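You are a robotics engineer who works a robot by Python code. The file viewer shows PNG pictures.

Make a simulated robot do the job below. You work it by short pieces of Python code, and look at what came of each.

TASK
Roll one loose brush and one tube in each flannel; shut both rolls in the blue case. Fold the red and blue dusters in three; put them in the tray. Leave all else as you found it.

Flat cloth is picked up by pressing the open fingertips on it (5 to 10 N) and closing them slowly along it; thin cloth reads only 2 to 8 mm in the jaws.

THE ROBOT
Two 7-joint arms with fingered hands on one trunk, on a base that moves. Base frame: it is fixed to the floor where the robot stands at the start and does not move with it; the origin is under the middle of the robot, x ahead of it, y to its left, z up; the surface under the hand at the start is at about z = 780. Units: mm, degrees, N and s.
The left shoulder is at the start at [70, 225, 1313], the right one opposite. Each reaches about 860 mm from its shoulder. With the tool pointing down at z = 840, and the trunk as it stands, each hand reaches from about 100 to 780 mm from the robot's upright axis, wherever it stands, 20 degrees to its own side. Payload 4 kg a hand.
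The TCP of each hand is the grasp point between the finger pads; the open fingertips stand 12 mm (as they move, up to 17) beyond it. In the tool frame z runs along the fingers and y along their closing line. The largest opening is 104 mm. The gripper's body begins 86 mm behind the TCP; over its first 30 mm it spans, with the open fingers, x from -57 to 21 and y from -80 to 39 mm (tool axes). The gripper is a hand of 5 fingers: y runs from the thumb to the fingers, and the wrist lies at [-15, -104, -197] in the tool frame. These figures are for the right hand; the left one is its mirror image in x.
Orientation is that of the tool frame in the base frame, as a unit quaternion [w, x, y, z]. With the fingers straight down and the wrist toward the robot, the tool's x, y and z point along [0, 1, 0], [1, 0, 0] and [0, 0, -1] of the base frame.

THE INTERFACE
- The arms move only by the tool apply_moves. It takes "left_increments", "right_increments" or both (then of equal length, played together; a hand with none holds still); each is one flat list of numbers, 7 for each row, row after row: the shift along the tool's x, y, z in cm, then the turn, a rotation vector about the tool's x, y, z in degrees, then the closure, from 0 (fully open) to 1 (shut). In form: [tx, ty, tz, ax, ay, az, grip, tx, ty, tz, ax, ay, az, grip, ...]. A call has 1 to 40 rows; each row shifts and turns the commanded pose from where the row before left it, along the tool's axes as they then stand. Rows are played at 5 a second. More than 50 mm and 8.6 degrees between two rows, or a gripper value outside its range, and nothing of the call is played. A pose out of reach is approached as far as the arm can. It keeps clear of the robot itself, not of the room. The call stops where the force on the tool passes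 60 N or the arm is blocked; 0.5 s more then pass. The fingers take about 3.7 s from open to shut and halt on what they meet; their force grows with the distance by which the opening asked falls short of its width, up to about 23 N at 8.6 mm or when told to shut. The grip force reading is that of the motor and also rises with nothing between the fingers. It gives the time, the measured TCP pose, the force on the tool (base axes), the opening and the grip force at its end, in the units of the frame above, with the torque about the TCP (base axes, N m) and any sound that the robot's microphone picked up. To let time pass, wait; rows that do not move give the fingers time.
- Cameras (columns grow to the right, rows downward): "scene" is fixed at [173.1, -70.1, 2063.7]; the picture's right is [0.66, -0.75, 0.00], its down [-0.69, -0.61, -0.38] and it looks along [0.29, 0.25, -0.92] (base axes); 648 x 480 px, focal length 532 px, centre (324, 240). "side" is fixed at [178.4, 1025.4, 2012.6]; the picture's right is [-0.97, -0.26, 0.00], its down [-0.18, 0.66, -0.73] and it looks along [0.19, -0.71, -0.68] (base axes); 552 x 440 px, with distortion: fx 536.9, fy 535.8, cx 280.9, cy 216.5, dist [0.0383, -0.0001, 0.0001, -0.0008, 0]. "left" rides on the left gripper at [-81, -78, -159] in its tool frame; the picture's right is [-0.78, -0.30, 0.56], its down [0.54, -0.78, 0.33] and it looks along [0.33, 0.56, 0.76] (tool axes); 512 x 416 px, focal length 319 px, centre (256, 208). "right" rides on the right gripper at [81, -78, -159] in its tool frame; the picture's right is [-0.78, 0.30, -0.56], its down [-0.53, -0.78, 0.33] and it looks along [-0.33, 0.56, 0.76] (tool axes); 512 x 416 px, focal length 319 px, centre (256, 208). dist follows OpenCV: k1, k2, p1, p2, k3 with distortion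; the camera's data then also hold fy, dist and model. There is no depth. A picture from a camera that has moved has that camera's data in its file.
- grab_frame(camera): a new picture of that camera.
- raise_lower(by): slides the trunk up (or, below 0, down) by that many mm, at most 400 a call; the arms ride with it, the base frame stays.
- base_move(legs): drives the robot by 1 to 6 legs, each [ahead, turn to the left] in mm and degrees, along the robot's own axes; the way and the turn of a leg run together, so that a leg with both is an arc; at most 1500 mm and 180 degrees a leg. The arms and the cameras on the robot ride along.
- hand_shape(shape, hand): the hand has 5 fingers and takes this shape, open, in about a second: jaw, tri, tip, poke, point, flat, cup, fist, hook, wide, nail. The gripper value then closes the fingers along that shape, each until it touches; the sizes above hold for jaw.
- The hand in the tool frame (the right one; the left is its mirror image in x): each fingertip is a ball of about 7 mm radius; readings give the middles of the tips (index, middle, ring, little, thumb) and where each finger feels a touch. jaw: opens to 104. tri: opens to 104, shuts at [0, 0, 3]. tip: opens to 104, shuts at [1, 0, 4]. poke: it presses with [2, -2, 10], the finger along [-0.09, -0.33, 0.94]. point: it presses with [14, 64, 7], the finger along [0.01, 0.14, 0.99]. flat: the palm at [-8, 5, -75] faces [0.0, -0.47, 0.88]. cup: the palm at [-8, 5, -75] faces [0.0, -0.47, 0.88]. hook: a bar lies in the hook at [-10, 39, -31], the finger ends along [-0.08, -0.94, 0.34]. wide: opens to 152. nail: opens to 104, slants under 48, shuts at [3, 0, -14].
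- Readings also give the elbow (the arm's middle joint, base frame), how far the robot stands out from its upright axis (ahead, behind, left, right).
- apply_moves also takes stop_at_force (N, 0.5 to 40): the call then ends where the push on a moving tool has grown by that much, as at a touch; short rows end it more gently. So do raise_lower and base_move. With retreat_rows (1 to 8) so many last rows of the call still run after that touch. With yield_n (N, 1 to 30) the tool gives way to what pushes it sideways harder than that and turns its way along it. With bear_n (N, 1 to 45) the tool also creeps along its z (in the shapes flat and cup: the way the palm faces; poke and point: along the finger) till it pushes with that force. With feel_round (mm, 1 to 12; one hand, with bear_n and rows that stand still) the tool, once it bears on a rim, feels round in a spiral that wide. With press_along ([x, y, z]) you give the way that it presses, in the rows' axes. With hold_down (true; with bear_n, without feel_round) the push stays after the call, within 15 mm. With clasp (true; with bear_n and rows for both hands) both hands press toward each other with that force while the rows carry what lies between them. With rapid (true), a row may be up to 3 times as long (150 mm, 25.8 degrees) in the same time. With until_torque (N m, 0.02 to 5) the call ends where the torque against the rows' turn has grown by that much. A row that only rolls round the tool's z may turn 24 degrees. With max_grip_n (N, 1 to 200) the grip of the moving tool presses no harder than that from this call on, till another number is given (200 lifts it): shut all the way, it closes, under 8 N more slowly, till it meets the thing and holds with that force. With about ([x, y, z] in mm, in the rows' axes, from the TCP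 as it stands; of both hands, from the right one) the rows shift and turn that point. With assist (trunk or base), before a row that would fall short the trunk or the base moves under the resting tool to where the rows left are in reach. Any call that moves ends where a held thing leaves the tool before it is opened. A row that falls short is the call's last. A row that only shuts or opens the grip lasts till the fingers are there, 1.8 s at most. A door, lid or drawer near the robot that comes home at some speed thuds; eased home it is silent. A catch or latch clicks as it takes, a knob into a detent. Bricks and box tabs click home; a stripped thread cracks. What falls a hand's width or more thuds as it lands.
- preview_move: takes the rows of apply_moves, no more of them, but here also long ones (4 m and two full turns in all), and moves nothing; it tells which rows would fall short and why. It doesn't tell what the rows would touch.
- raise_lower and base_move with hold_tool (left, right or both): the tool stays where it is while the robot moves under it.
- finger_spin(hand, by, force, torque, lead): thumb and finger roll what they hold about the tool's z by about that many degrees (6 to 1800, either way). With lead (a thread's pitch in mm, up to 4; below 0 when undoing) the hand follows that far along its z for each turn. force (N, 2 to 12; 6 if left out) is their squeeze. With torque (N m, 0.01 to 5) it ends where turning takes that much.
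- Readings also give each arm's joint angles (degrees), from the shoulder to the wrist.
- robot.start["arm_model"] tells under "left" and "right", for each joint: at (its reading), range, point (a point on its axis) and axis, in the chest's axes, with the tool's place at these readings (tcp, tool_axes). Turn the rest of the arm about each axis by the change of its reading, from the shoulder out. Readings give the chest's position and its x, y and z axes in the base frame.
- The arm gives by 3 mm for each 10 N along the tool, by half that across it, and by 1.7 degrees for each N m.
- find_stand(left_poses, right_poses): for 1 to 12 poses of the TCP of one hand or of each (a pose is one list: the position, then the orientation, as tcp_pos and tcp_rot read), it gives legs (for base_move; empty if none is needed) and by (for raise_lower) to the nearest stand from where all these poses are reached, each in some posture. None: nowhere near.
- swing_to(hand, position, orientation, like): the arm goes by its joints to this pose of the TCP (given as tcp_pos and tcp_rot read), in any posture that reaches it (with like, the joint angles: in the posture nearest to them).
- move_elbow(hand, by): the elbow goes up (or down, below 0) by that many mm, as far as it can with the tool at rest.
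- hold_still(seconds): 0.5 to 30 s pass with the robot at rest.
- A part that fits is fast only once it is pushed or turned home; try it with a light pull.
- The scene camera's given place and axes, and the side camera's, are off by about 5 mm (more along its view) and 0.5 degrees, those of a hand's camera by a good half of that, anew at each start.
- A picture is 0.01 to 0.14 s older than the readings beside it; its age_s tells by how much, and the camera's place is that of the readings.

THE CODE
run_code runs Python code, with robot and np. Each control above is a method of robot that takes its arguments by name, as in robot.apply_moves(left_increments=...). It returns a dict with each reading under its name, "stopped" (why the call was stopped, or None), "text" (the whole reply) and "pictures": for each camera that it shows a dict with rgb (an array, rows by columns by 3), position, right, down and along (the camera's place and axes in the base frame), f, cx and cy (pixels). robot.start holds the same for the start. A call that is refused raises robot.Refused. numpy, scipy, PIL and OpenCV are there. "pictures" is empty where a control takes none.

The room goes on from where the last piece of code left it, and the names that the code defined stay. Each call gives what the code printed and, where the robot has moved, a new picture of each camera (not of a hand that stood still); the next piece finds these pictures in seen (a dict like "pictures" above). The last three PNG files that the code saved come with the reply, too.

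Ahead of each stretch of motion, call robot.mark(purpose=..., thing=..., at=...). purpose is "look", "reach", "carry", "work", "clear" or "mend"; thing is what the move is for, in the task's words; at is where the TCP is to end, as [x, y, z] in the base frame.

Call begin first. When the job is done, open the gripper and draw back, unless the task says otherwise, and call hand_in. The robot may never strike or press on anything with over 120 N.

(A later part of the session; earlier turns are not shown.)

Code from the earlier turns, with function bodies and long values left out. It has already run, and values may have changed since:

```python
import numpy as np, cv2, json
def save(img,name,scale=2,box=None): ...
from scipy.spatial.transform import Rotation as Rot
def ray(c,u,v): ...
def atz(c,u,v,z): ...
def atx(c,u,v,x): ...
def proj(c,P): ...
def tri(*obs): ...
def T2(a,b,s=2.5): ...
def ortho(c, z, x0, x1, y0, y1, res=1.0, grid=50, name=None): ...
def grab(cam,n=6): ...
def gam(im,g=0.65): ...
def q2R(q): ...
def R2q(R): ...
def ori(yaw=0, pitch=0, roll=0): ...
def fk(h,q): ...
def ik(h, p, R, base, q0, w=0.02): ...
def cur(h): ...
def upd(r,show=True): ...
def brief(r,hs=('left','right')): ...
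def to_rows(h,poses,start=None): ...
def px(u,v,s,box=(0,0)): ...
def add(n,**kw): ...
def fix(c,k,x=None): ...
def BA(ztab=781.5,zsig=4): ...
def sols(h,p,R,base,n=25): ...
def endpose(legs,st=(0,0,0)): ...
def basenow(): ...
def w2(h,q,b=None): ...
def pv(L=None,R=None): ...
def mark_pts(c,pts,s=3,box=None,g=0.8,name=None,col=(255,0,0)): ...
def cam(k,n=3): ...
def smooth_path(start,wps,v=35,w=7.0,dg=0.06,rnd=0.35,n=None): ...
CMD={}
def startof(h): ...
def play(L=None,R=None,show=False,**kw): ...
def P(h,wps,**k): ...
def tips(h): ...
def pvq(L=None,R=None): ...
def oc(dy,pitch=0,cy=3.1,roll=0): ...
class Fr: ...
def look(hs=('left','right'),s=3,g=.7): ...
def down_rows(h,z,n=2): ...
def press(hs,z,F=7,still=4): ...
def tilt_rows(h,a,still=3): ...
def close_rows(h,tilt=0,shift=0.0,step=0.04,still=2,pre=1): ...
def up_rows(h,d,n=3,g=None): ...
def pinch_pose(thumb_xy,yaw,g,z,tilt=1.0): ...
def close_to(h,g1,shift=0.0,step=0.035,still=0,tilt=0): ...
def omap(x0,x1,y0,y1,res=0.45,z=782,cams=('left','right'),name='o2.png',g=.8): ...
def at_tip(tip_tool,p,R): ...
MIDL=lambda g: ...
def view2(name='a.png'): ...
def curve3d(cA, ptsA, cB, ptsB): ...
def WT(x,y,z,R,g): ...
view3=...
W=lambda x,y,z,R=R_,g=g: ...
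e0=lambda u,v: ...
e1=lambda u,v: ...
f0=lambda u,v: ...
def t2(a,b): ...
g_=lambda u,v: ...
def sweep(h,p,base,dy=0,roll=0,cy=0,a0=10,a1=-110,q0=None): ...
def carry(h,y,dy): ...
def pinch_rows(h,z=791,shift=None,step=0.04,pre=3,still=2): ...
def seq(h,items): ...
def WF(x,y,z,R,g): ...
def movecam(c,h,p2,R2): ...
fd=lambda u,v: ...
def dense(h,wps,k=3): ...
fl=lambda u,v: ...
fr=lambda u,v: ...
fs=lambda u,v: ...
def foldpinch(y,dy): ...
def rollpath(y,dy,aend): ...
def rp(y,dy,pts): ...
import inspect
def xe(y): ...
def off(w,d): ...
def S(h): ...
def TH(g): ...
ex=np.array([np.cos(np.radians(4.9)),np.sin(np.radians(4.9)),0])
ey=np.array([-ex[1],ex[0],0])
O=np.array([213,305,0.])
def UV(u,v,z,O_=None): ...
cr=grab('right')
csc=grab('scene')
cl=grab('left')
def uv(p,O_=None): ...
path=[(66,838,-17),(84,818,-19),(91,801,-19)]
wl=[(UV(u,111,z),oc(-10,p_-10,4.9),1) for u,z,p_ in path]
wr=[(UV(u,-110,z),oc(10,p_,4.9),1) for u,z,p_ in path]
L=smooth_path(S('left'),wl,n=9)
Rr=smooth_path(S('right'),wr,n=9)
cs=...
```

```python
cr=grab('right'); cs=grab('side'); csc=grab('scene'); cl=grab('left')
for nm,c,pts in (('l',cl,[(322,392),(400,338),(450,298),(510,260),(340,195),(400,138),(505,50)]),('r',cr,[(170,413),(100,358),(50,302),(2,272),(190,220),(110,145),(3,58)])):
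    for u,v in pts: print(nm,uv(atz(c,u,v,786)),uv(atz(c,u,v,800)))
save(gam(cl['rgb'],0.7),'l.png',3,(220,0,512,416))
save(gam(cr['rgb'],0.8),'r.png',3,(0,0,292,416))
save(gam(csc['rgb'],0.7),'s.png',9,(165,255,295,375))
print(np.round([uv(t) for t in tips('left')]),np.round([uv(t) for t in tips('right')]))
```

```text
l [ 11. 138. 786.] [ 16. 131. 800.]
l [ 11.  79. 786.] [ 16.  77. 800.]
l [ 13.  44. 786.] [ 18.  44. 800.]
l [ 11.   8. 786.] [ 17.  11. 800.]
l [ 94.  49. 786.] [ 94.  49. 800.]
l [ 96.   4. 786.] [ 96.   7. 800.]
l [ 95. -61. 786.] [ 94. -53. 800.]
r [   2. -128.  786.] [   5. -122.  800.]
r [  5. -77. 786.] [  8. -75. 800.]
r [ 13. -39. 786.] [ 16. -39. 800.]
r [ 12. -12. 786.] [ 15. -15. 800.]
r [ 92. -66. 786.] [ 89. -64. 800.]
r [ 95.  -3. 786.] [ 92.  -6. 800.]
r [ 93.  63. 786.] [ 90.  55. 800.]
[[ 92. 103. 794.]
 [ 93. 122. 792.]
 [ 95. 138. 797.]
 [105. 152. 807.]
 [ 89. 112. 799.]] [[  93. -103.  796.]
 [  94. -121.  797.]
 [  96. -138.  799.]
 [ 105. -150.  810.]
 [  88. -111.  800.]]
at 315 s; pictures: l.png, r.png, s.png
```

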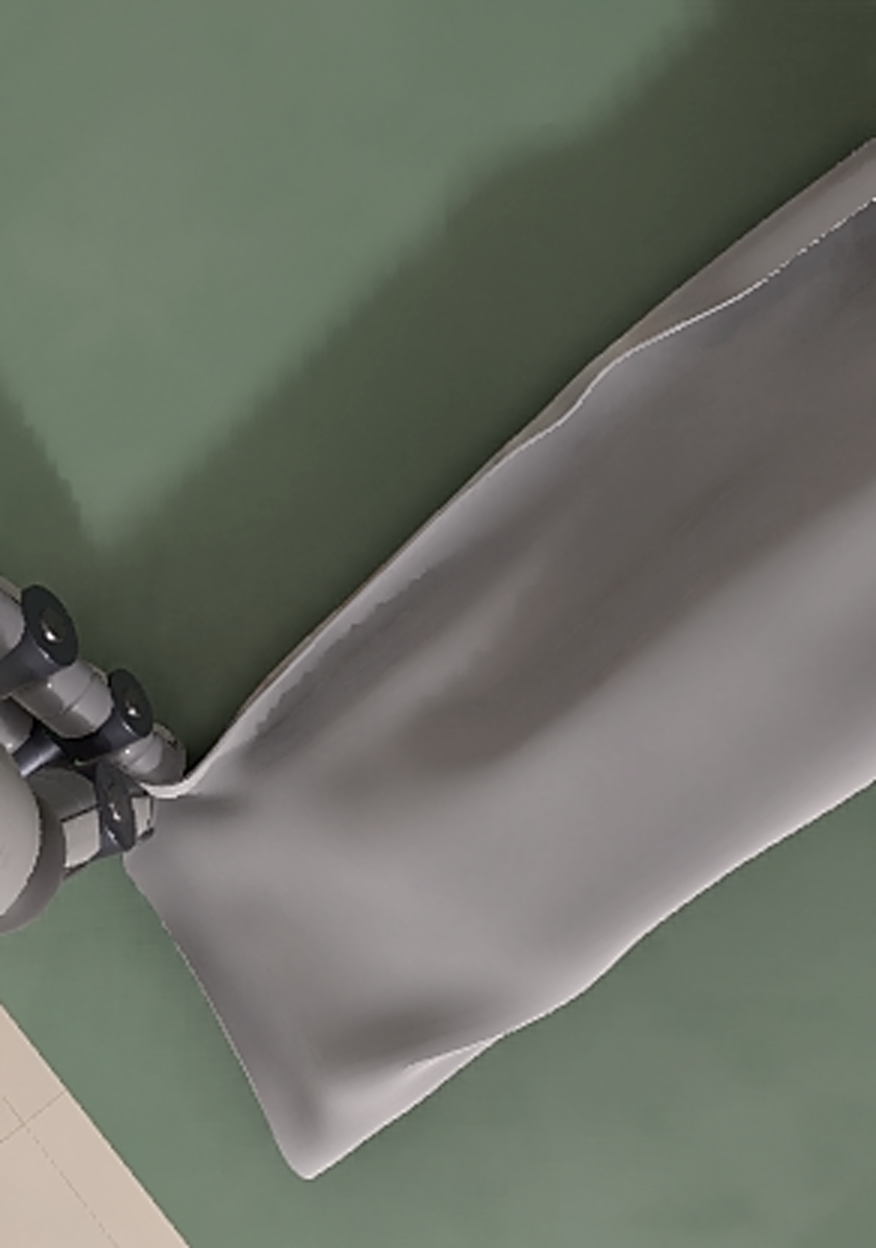

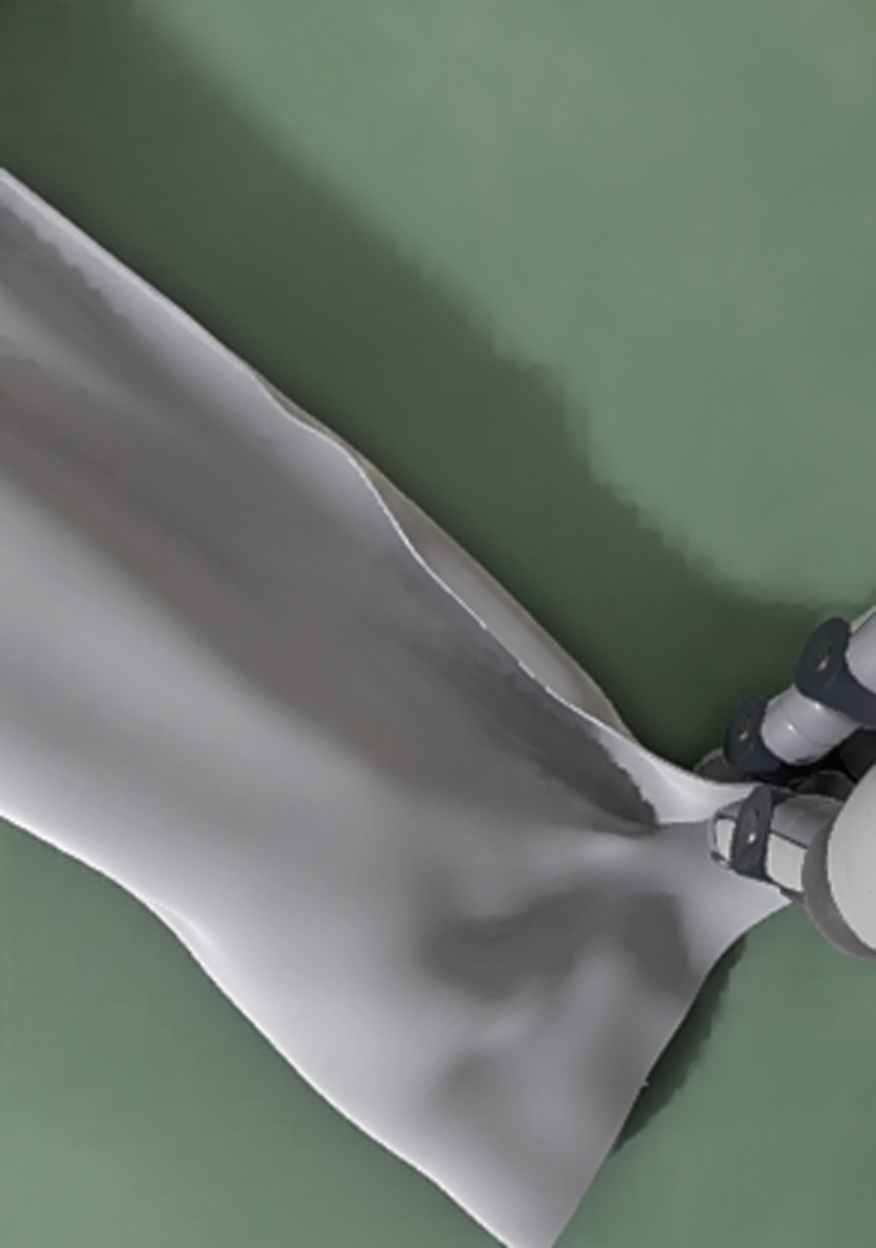

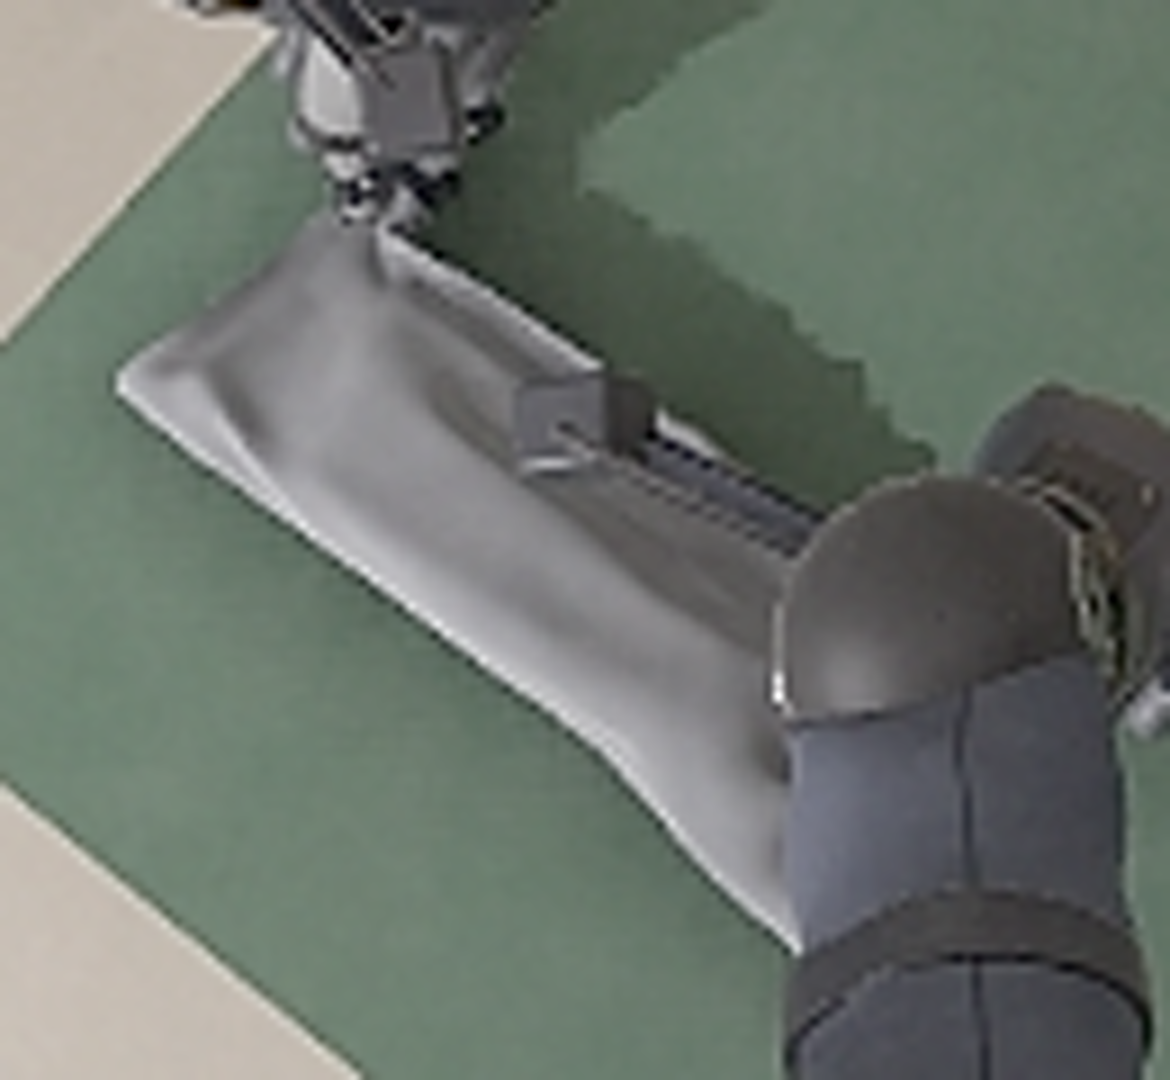

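```python
def WTu(u,v,z,R,g,O_=None):
    p=UV(u,v,z,O_); return WT(p[0],p[1],p[2],R,g)
wl=[WTu(88,112,799,oc(-10,-14,4.9),0.85),WTu(90,112,796,oc(-10,-3,4.9),0.72),WTu(112,113,795,oc(-10,0,4.9),0.68),WTu(124,114,812,oc(-10,3,4.9),0.62),WTu(115,114,850,oc(-10,5,4.9),0.55)]
wr=[WTu(87,-111,800,oc(10,-10,4.9),0.85),WTu(90,-111,796,oc(10,-2,4.9),0.72),WTu(116,-112,795,oc(10,2,4.9),0.68),WTu(128,-113,812,oc(10,5,4.9),0.62),WTu(115,-114,850,oc(10,8,4.9),0.55)]
def multi(h,wps,ks):
    out=[];st=S(h)
    for w,k in zip(wps,ks):
        out+=smooth_path(st,[w],n=k) if False else [ (st[0]+(w[0]-st[0])*i/k, st[1]*Rot.from_rotvec((st[1].inv()*w[1]).as_rotvec()*i/k), st[2]+(w[2]-st[2])*i/k) for i in range(1,k+1)]
        st=w
    return out
from scipy.spatial.transform import Rotation as Rot
ks=[3,3,3,2,2]
L=multi('left',wl,ks); Rr=multi('right',wr,ks)
if pvq(L,Rr):
    robot.mark(purpose='clear', thing='grey flannel roll', at=[float(x) for x in wl[-1][0]])
    r=play(L,Rr)
    view3()
    cs=grab('side'); save(cs['rgb'],'d.png',8,(280,320,390,440))
    csc=grab('scene'); save(gam(csc['rgb'],0.7),'s.png',8,(160,255,300,385))
```

```text
PREVIEW 13 every row is in reach
t 317.9 stopped None
  left [349.7, 425.9, 854.0] F [-0.4, 1.5, -1.7] gap 46.1 gf 0.1 q [59.5, 47.3, -91.2, 74.8, 39.3, -27.3, 49.4]
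  right [367.4, 209.6, 857.3] F [-0.8, 0.1, -0.6] gap 46.1 gf 0.0 q [58.4, -0.9, -90.5, 55.0, 17.8, -50.2, 71.8]
   err left [ 0.9  0.3 -1.1] 0.3
   err right [0.4 0.3 0.6] 0.1
    ["left joints allow a turn about the tool's z of: [10.0, -120.0]", "right joints allow a turn about the tool's z of: [40.0, -40.0]"]
at 318 s; pictures: scene, right, left, side, a.png, d.png, s.png
```

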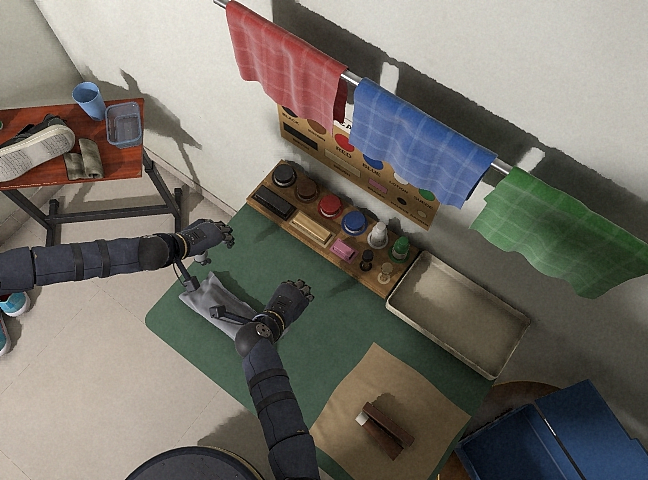

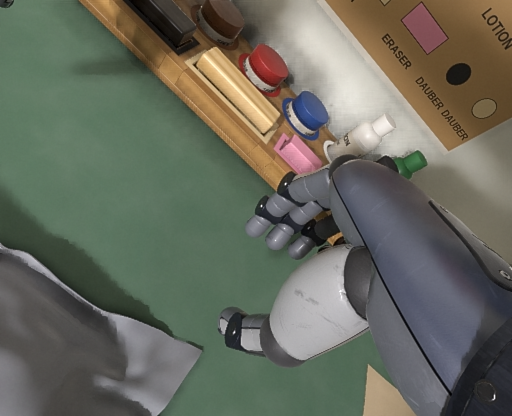

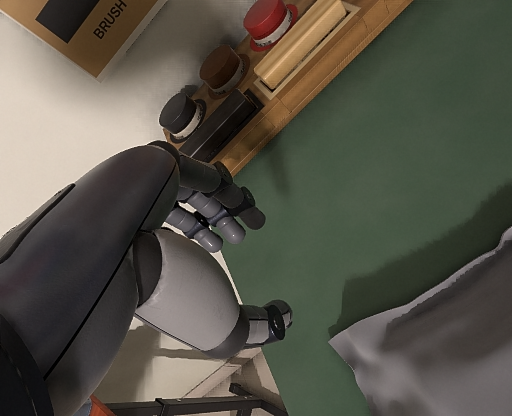

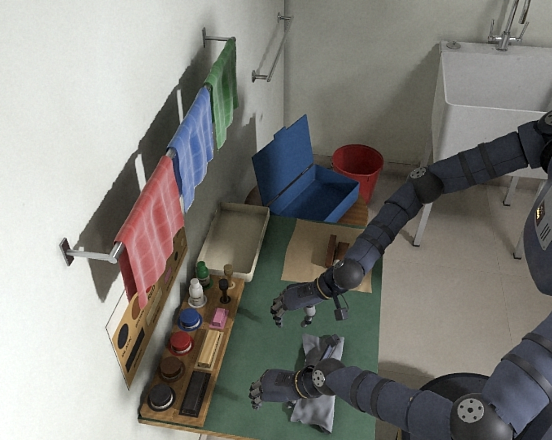

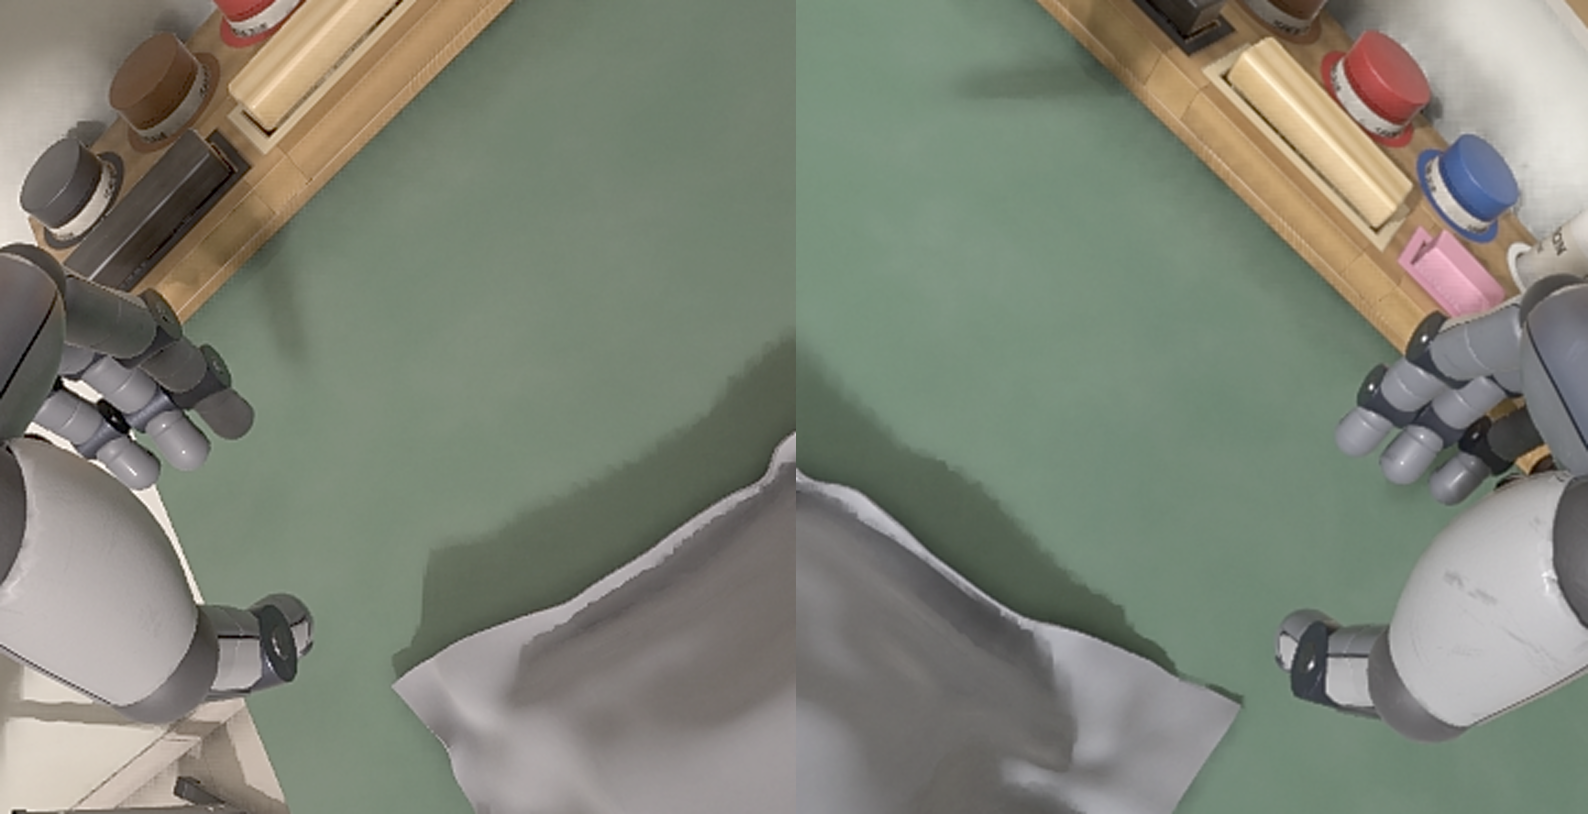

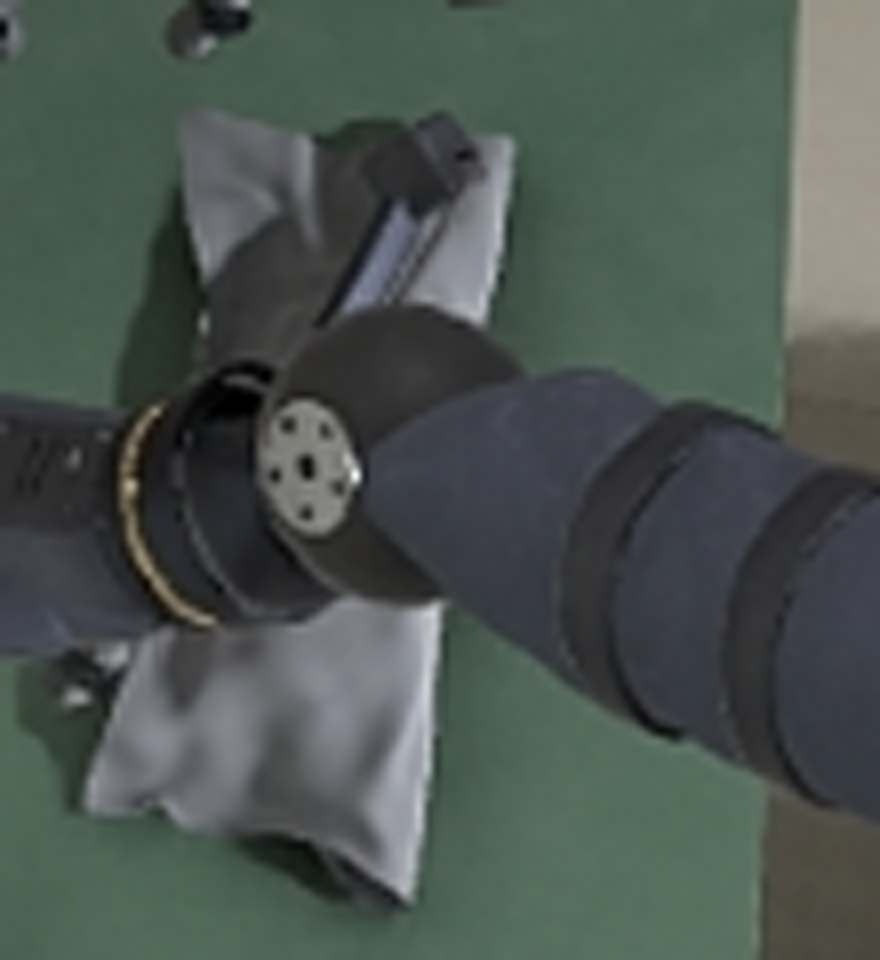

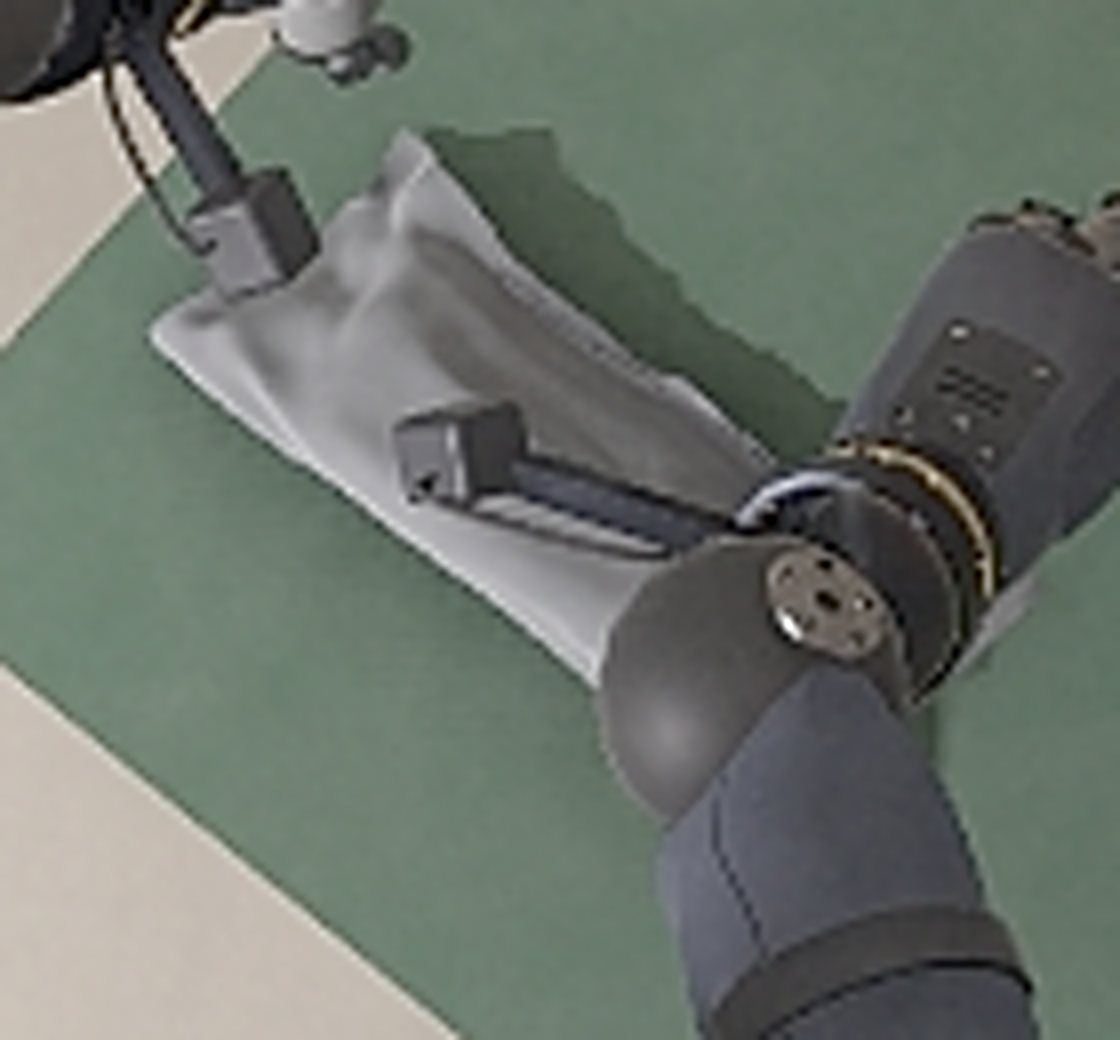

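```python
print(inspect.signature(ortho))
csc=grab('scene',10); cs=grab('side',10)
save(gam(csc['rgb'],0.7),'s.png',6,(290,330,490,480))
save(gam(cs['rgb'],0.8),'d.png',8,(270,205,390,305))
```

```text
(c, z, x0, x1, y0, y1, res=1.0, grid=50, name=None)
at 318 s; pictures: s.png, d.png
```

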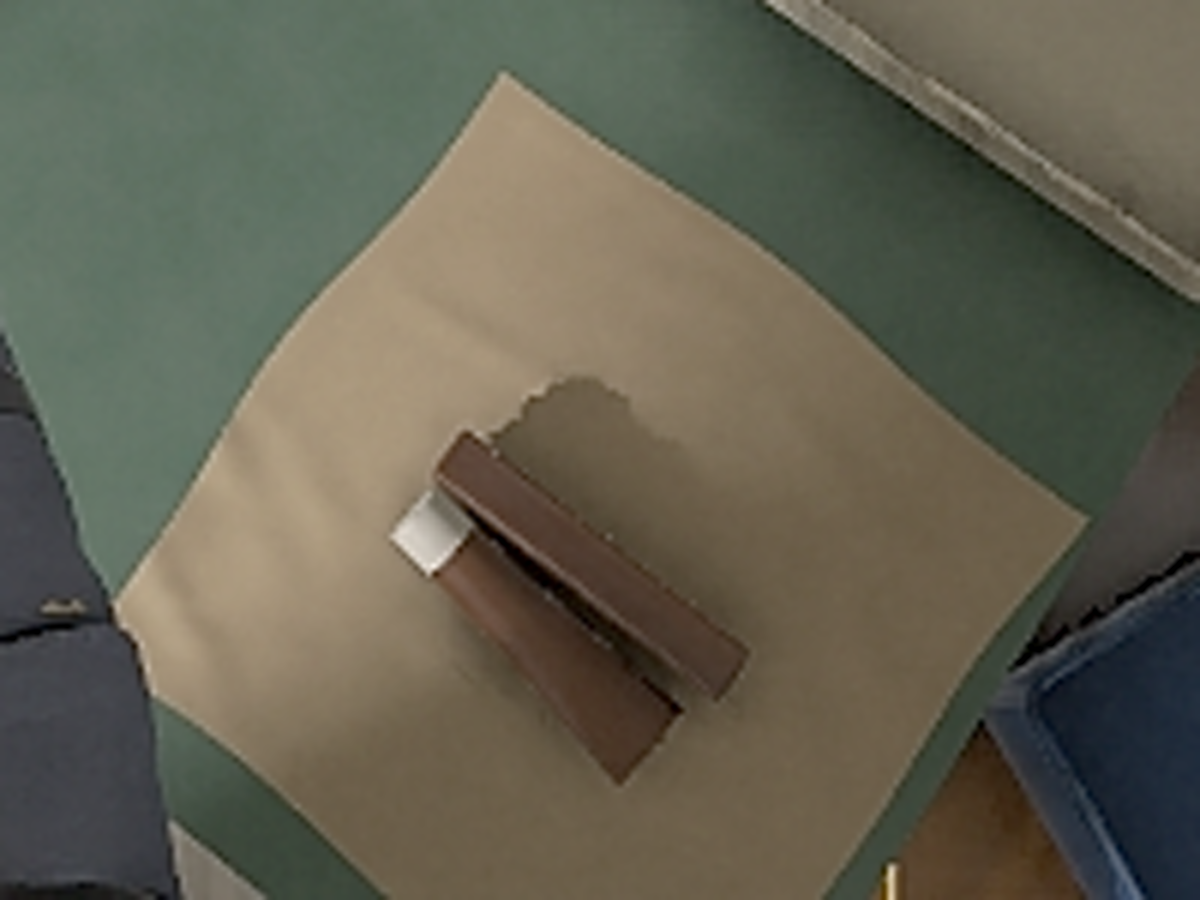

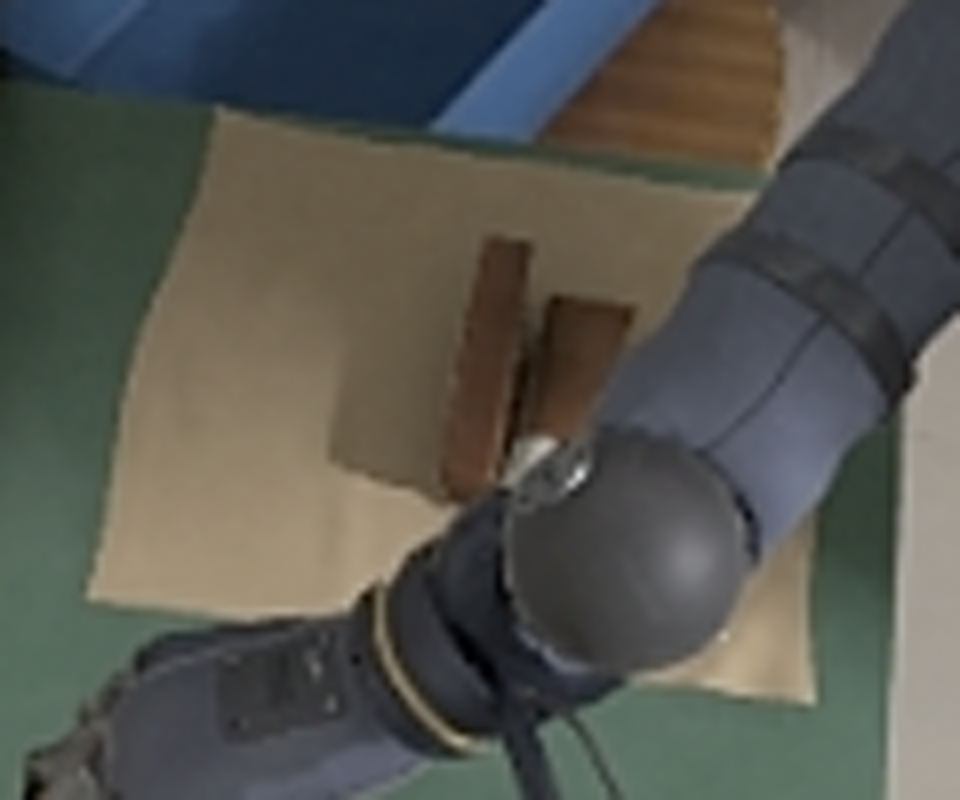

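```python
OT=np.array([xe(-135)-3.5,-135,0.])   # on the table's face, at the tan flannel's middle
for nm,(u,v,z) in dict(farL=(503,72,782),farR=(1088,518,782),nearE1=(160,700,782),nearE2=(385,897,782),left=(115,600,782),rightE=(825,897,782),capN=(390,540,793),capF=(432,490,793),tailN=(620,785,785),tailF=(683,710,785),brLN=(436,472,805),brLF=(467,430,805),brRN=(716,698,805),brRF=(749,656,805)).items():
    print(nm,uv(atz(csc,290+u/6,330+v/6,z),OT))
print('nearL',uv(atz(cs,270+816/8,205+704/8,782),OT))
RLw=oc(-10,42,4.9); RRw=oc(10,42,4.9)
wl=[(UV(60,108,850,OT),oc(-10,30,4.9),0.3),WTu(-60,108,735,RLw,0.25,OT)]
wr=[(UV(60,-105,850,OT),oc(10,30,4.9),0.3),WTu(-60,-105,735,RRw,0.25,OT)]
pvq(multi('left',wl,[12,4]),multi('right',wr,[12,4]))
wl=[(UV(160,108,850,OT),oc(-10,-20,4.9),1),(UV(150,108,800,OT),oc(-10,-30,4.9),1)]
wr=[(UV(160,-105,850,OT),oc(10,-20,4.9),1),(UV(150,-105,800,OT),oc(10,-30,4.9),1)]
pvq(multi('left',wl,[12,4]),multi('right',wr,[12,4]))
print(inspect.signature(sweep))
```

```text
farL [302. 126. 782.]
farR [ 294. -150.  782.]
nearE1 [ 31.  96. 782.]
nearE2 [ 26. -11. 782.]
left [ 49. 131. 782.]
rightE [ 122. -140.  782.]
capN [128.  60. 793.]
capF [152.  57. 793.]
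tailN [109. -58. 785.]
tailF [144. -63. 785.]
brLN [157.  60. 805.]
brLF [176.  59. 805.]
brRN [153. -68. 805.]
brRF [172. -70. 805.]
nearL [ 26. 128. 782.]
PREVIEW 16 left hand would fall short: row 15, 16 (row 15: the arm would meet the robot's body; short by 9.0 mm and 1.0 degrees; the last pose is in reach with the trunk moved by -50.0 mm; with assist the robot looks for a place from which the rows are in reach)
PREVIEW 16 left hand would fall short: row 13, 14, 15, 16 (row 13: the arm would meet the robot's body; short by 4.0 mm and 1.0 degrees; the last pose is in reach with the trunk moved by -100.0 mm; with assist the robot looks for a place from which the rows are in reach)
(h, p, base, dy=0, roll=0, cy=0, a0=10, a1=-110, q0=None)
at 318 s; pictures: scene, side
```

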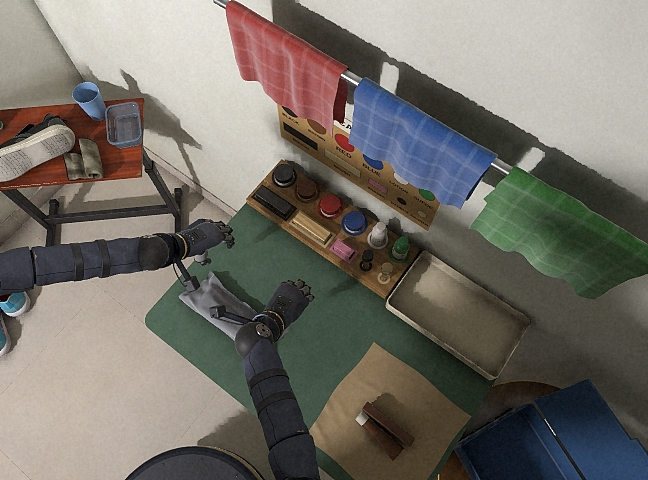

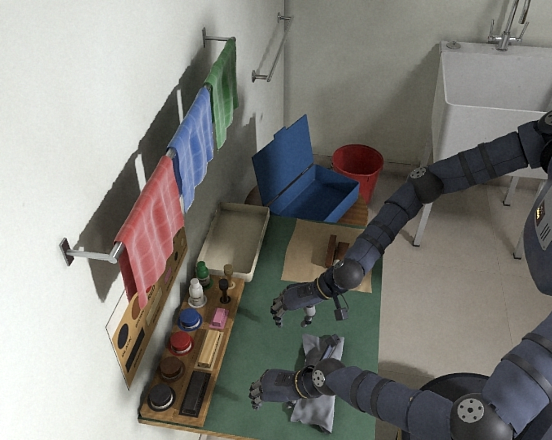

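```python
def tocur(wps,bn):
    b=basenow(); dR=Rot.from_euler('z',b[2]-bn[2],degrees=True)
    dz=0 if len(bn)<4 else b[3]-bn[3]
    return [(np.array([b[0],b[1],dz])+dR.apply(np.array(p)-np.array([bn[0],bn[1],0])),dR*R,g) for p,R,g in wps]
b=basenow()
for hdg in (-8,-16):
    bn=(b[0],b[1],hdg); print('== heading',hdg)
    wl=[(UV(60,108,850,OT),oc(-10,30,4.9),0.3),WTu(-62,108,735,RLw,0.25,OT),WTu(-10,108,735,RLw,0.25,OT),(UV(60,108,880,OT),oc(-10,5,4.9),1),(UV(150,108,800,OT),oc(-10,-25,4.9),1)]
    wr=[(UV(60,-110,850,OT),oc(10,30,4.9),0.3),WTu(-62,-110,735,RRw,0.25,OT),WTu(-10,-110,735,RRw,0.25,OT),(UV(60,-110,880,OT),oc(10,5,4.9),1),(UV(150,-110,800,OT),oc(10,-25,4.9),1)]
    pvq(multi('left',tocur(wl,bn),[8,4,2,6,6]),multi('right',tocur(wr,bn),[8,4,2,6,6]))
    for h in ('right','left'):
      for sg in (1,-1):
        w=[(UV(95,0,850,OT),oc(0,0,4.9),0.5),(UV(95,0,793,OT),oc(0,0,4.9),0.5),(UV(95,0,990,OT),oc(0,0,4.9),0.5),(UV(60,0,990,OT),oc(90*sg,0,4.9),0.5),(UV(20,0,990,OT),oc(179*sg,0,4.9),0.5),(UV(-58,0,950,OT),oc(179*sg,0,4.9),0.5),(UV(-58,0,860,OT),oc(179*sg,0,4.9),0.5),(UV(100,0,797,OT),oc(179*sg,0,4.9),0.5)]
        rows=multi(h,tocur(w,bn),[5,1,3,8,8,2,2,4]); print(h,sg,end=' ')
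        o='left' if h=='right' else 'right'
        park=multi(o,[(np.array([150,520,900.]) if o=='left' else np.array([120,-330,900.]),oc(0,20,4),0.5)],[5]); park=park+[park[-1]]*(len(rows)-5)
        pvq(rows,park) if h=='left' else pvq(park,rows)
```

```text
== heading -8
PREVIEW 26 every row is in reach
right 1 PREVIEW 33 right hand would fall short: row 33 (row 33: joint 7 at its end (1 is at the shoulder); short by 33.0 mm and 0.0 degrees; the last pose is in reach with the trunk moved by -100.0 mm; with assist the robot looks for a place from which the rows are in reach)
right -1 PREVIEW 33 right hand would fall short: row 20, 21, 22, 23, 24, 25, 26, 27, 28, 29, 30, 31, 32, 33 (row 20: joint 6, 7 at its end (1 is at the shoulder); short by 3.0 mm and 5.0 degrees; the last pose is in reach with the trunk moved by -100.0 mm; with assist the robot looks for a place from which the rows are in reach)
left 1 PREVIEW 33 left hand would fall short: row 6, 13, 14, 15, 16, 17, 18, 19, 20, 21, 22, 23, 24, 25, 26, 27, 28, 29, 30, 31, 32, 33 (row 6: the arm would meet the robot's body; short by 19.0 mm and 0.0 degrees; no clear posture reaches the last pose from here; it does with the base 300.0 mm ahead and 0.0 to the left; with assist the robot looks for a place from which the rows are in reach)
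left -1 PREVIEW 33 left hand would fall short: row 6, 25, 28, 29, 30, 31, 32, 33 (row 6: the arm would meet the robot's body; short by 19.0 mm and 0.0 degrees; no clear posture reaches the last pose from here; it does with the base 300.0 mm ahead and 0.0 to the left; with assist the robot looks for a place from which the rows are in reach)
== heading -16
PREVIEW 26 right hand would fall short: row 26 (row 26: the arm is stretched; short by 9.0 mm and 2.0 degrees; the last pose is in reach with the trunk moved by -50.0 mm; with assist the robot looks for a place from which the rows are in reach)
right 1 PREVIEW 33 right hand would fall short: row 32, 33 (row 32: joint 7 at its end (1 is at the shoulder); short by 20.0 mm and 0.0 degrees; the last pose is in reach with the trunk moved by -200.0 mm; with assist the robot looks for a place from which the rows are in reach)
right -1 PREVIEW 33 right hand would fall short: row 22, 23, 24, 25, 26, 27, 28, 29, 30, 31, 32, 33 (row 22: joint 3, 7 at its end (1 is at the shoulder); short by 3.0 mm and 5.0 degrees; the last pose is in reach with the trunk moved by -200.0 mm; with assist the robot looks for a place from which the rows are in reach)
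left 1 PREVIEW 33 left hand would fall short: row 16, 17, 18, 19, 20, 21, 22, 23, 24, 25, 26, 27, 28, 29, 30, 31, 32, 33 (row 16: the arm would meet the robot's body; short by 4.0 mm and 11.0 degrees; no clear posture reaches the last pose from here; it does with the base 200.0 mm ahead and 0.0 to the left and the trunk moved by -300.0; with assist the robot looks for a place from which the rows are in reach)
left -1 PREVIEW 33 left hand would fall short: row 31, 32, 33 (row 31: the arm would meet the robot's body; short by 36.0 mm and 0.0 degrees; no clear posture reaches the last pose from here; it does with the base 200.0 mm ahead and 0.0 to the left and the trunk moved by -300.0; with assist the robot looks for a place from which the rows are in reach)
at 318 s; pictures: scene, side
```

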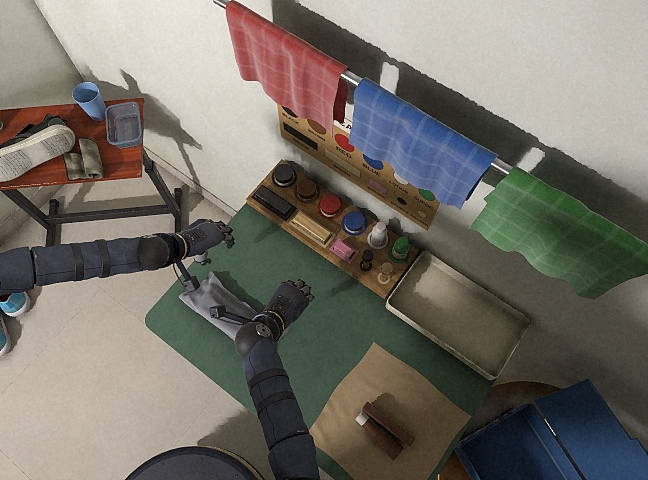

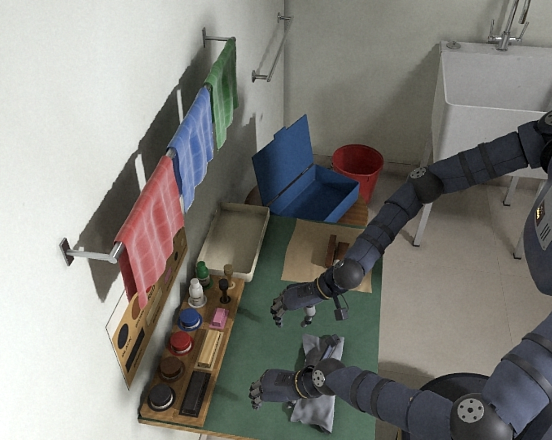

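```python
def test(bn):
    print('== ',np.round(bn))
    wl=[(UV(60,108,850,OT),oc(-10,30,4.9),0.3),WTu(-62,108,735,RLw,0.25,OT),WTu(-10,108,735,RLw,0.25,OT),(UV(60,108,880,OT),oc(-10,5,4.9),1),(UV(175,108,800,OT),oc(-10,-20,4.9),1)]
    wr=[(UV(60,-110,850,OT),oc(10,30,4.9),0.3),WTu(-62,-110,735,RRw,0.25,OT),WTu(-10,-110,735,RRw,0.25,OT),(UV(60,-110,880,OT),oc(10,5,4.9),1),(UV(175,-110,800,OT),oc(10,-20,4.9),1)]
    pvq(multi('left',tocur(wl,bn),[8,4,2,6,6]),multi('right',tocur(wr,bn),[8,4,2,6,6]))
    h='right';sg=1
    w=[(UV(95,0,850,OT),oc(0,0,4.9),0.5),(UV(95,0,793,OT),oc(0,0,4.9),0.5),(UV(95,0,1000,OT),oc(0,0,4.9),0.5),(UV(60,0,1000,OT),oc(90*sg,0,4.9),0.5),(UV(20,0,1000,OT),oc(179*sg,0,4.9),0.5),(UV(-58,0,980,OT),oc(179*sg,0,4.9),0.5),(UV(-58,0,860,OT),oc(179*sg,0,4.9),0.5),(UV(125,0,795,OT),oc(179*sg,0,4.9),0.5)]
    rows=multi(h,tocur(w,bn),[5,1,3,8,8,2,2,4])
    park=multi('left',[(np.array([150,520,900.]),oc(0,20,4),0.5)],[5]); park=park+[park[-1]]*(len(rows)-5)
    pvq(park,rows)
for hdg,fw,dz in ((-8,0,-80),(-8,50,0),(-6,50,-50),(-4,40,-80),(4,50,-60)):
    a_=np.radians((hdg+4)/2)
    test((b[0]+fw*np.cos(a_),b[1]+fw*np.sin(a_),hdg,b[3]+dz))
```

```text
==  [-263.   86.   -8. 1233.]
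PREVIEW 26 every row is in reach
PREVIEW 33 right hand would fall short: row 33 (row 33: joint 7 at its end (1 is at the shoulder); short by 23.0 mm and 0.0 degrees; the last pose is in reach with the trunk moved by -100.0 mm; with assist the robot looks for a place from which the rows are in reach)
==  [-213.   84.   -8. 1313.]
PREVIEW 26 every row is in reach
PREVIEW 33 right hand would fall short: row 33 (row 33: joint 7 at its end (1 is at the shoulder); short by 12.0 mm and 0.0 degrees; the last pose is in reach with the trunk moved by -150.0 mm; with assist the robot looks for a place from which the rows are in reach)
==  [-213.   85.   -6. 1263.]
PREVIEW 26 every row is in reach
PREVIEW 33 every row is in reach
==  [-223.   86.   -4. 1233.]
PREVIEW 26 every row is in reach
PREVIEW 33 every row is in reach
==  [-214.   90.    4. 1253.]
PREVIEW 26 every row is in reach
PREVIEW 33 every row is in reach
at 318 s; pictures: scene, side
```

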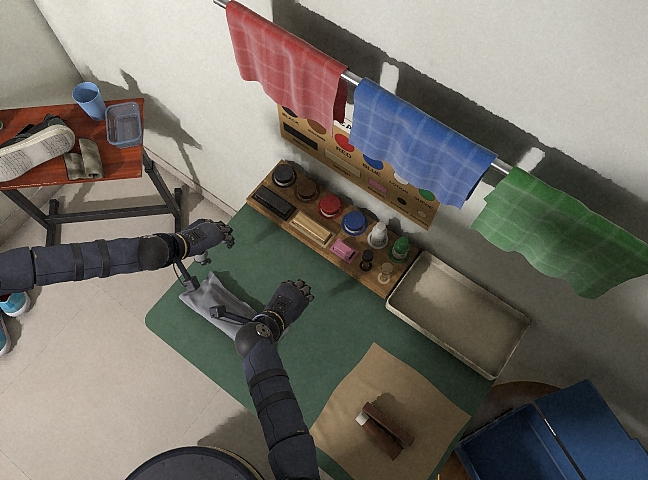

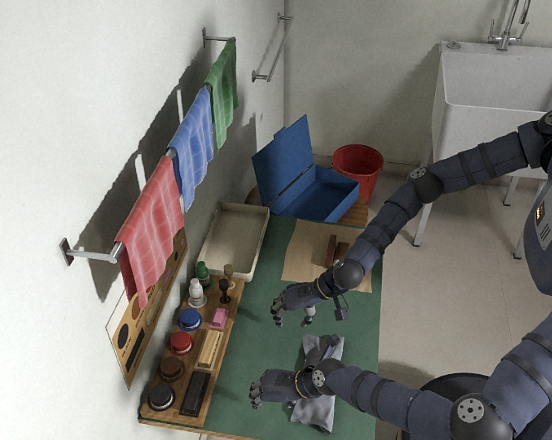

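```python
bn=(-213,85,-6,1263)
RLd=oc(-10,32,4.9); RRd=oc(10,32,4.9)
wl=tocur([WTu(-25,108,800,RLd,0.15,OT)],bn); wr=tocur([WTu(-25,-113,800,RRd,0.15,OT)],bn)
L=smooth_path(S('left'),[(np.array([290,330,900.]),oc(-6,14,4.9),0.42)]+wl,n=13); Rr=smooth_path(S('right'),[(np.array([290,100,900.]),oc(12,16,4.9),0.42)]+wr,n=13)
print(wl[0][0],wr[0][0])
if pvq(L,Rr):
    robot.mark(purpose='reach', thing='tan flannel', at=[float(x) for x in WTu(-25,-113,800,RRd,0.15,OT)[0]])
    r=play(L,Rr)
    r=robot.base_move(legs=[[50,-10]]); CMD.clear(); upd(r,False)
    r=robot.raise_lower(by=-50); CMD.clear(); upd(r,False); brief(r)
    print(basenow())
    view3()
    cs=grab('side'); save(cs['rgb'],'d.png',8,(280,320,390,440))
    csc=grab('scene'); save(gam(csc['rgb'],0.7),'s.png',8,(160,255,300,385))
```

```text
[136.5  34.9 879.2] [ 188.7 -161.1  879.2]
PREVIEW 13 every row is in reach
t 321.0 stopped None
  left [137.6, 34.6, 879.3] F [1.3, 2.0, 0.0] gap 87.3 gf 0.1 q [27.7, 3.9, -95.1, 95.0, -40.9, -98.5, 88.9]
  right [188.6, -161.3, 879.0] F [-0.8, 2.5, 2.0] gap 88.2 gf 0.1 q [35.6, 71.9, -96.4, 112.9, -63.8, -42.3, 123.9]
   err left [ 1.1 -0.3  0.1] 0.2
   err right [-0.1 -0.2 -0.2] 0.2
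    ["left joints allow a turn about the tool's z of: [140.0, -30.0]", "right joints allow a turn about the tool's z of: [170.0, -70.0]"]
t 323.7 stopped None
  left [172.7, -35.1, 830.0] F [-0.2, 1.0, 1.0] gap 87.3 gf 0.0 q [27.8, 4.0, -94.9, 95.3, -40.8, -98.4, 88.8]
  right [189.4, -236.9, 830.1] F [-1.1, 0.7, 1.7] gap 88.2 gf 0.1 q [35.7, 72.0, -96.4, 113.1, -63.5, -42.3, 123.6]
(-213.3, 84.8, -6.3, 1261.6)
at 324 s; pictures: scene, right, left, side, a.png, d.png, s.png
```

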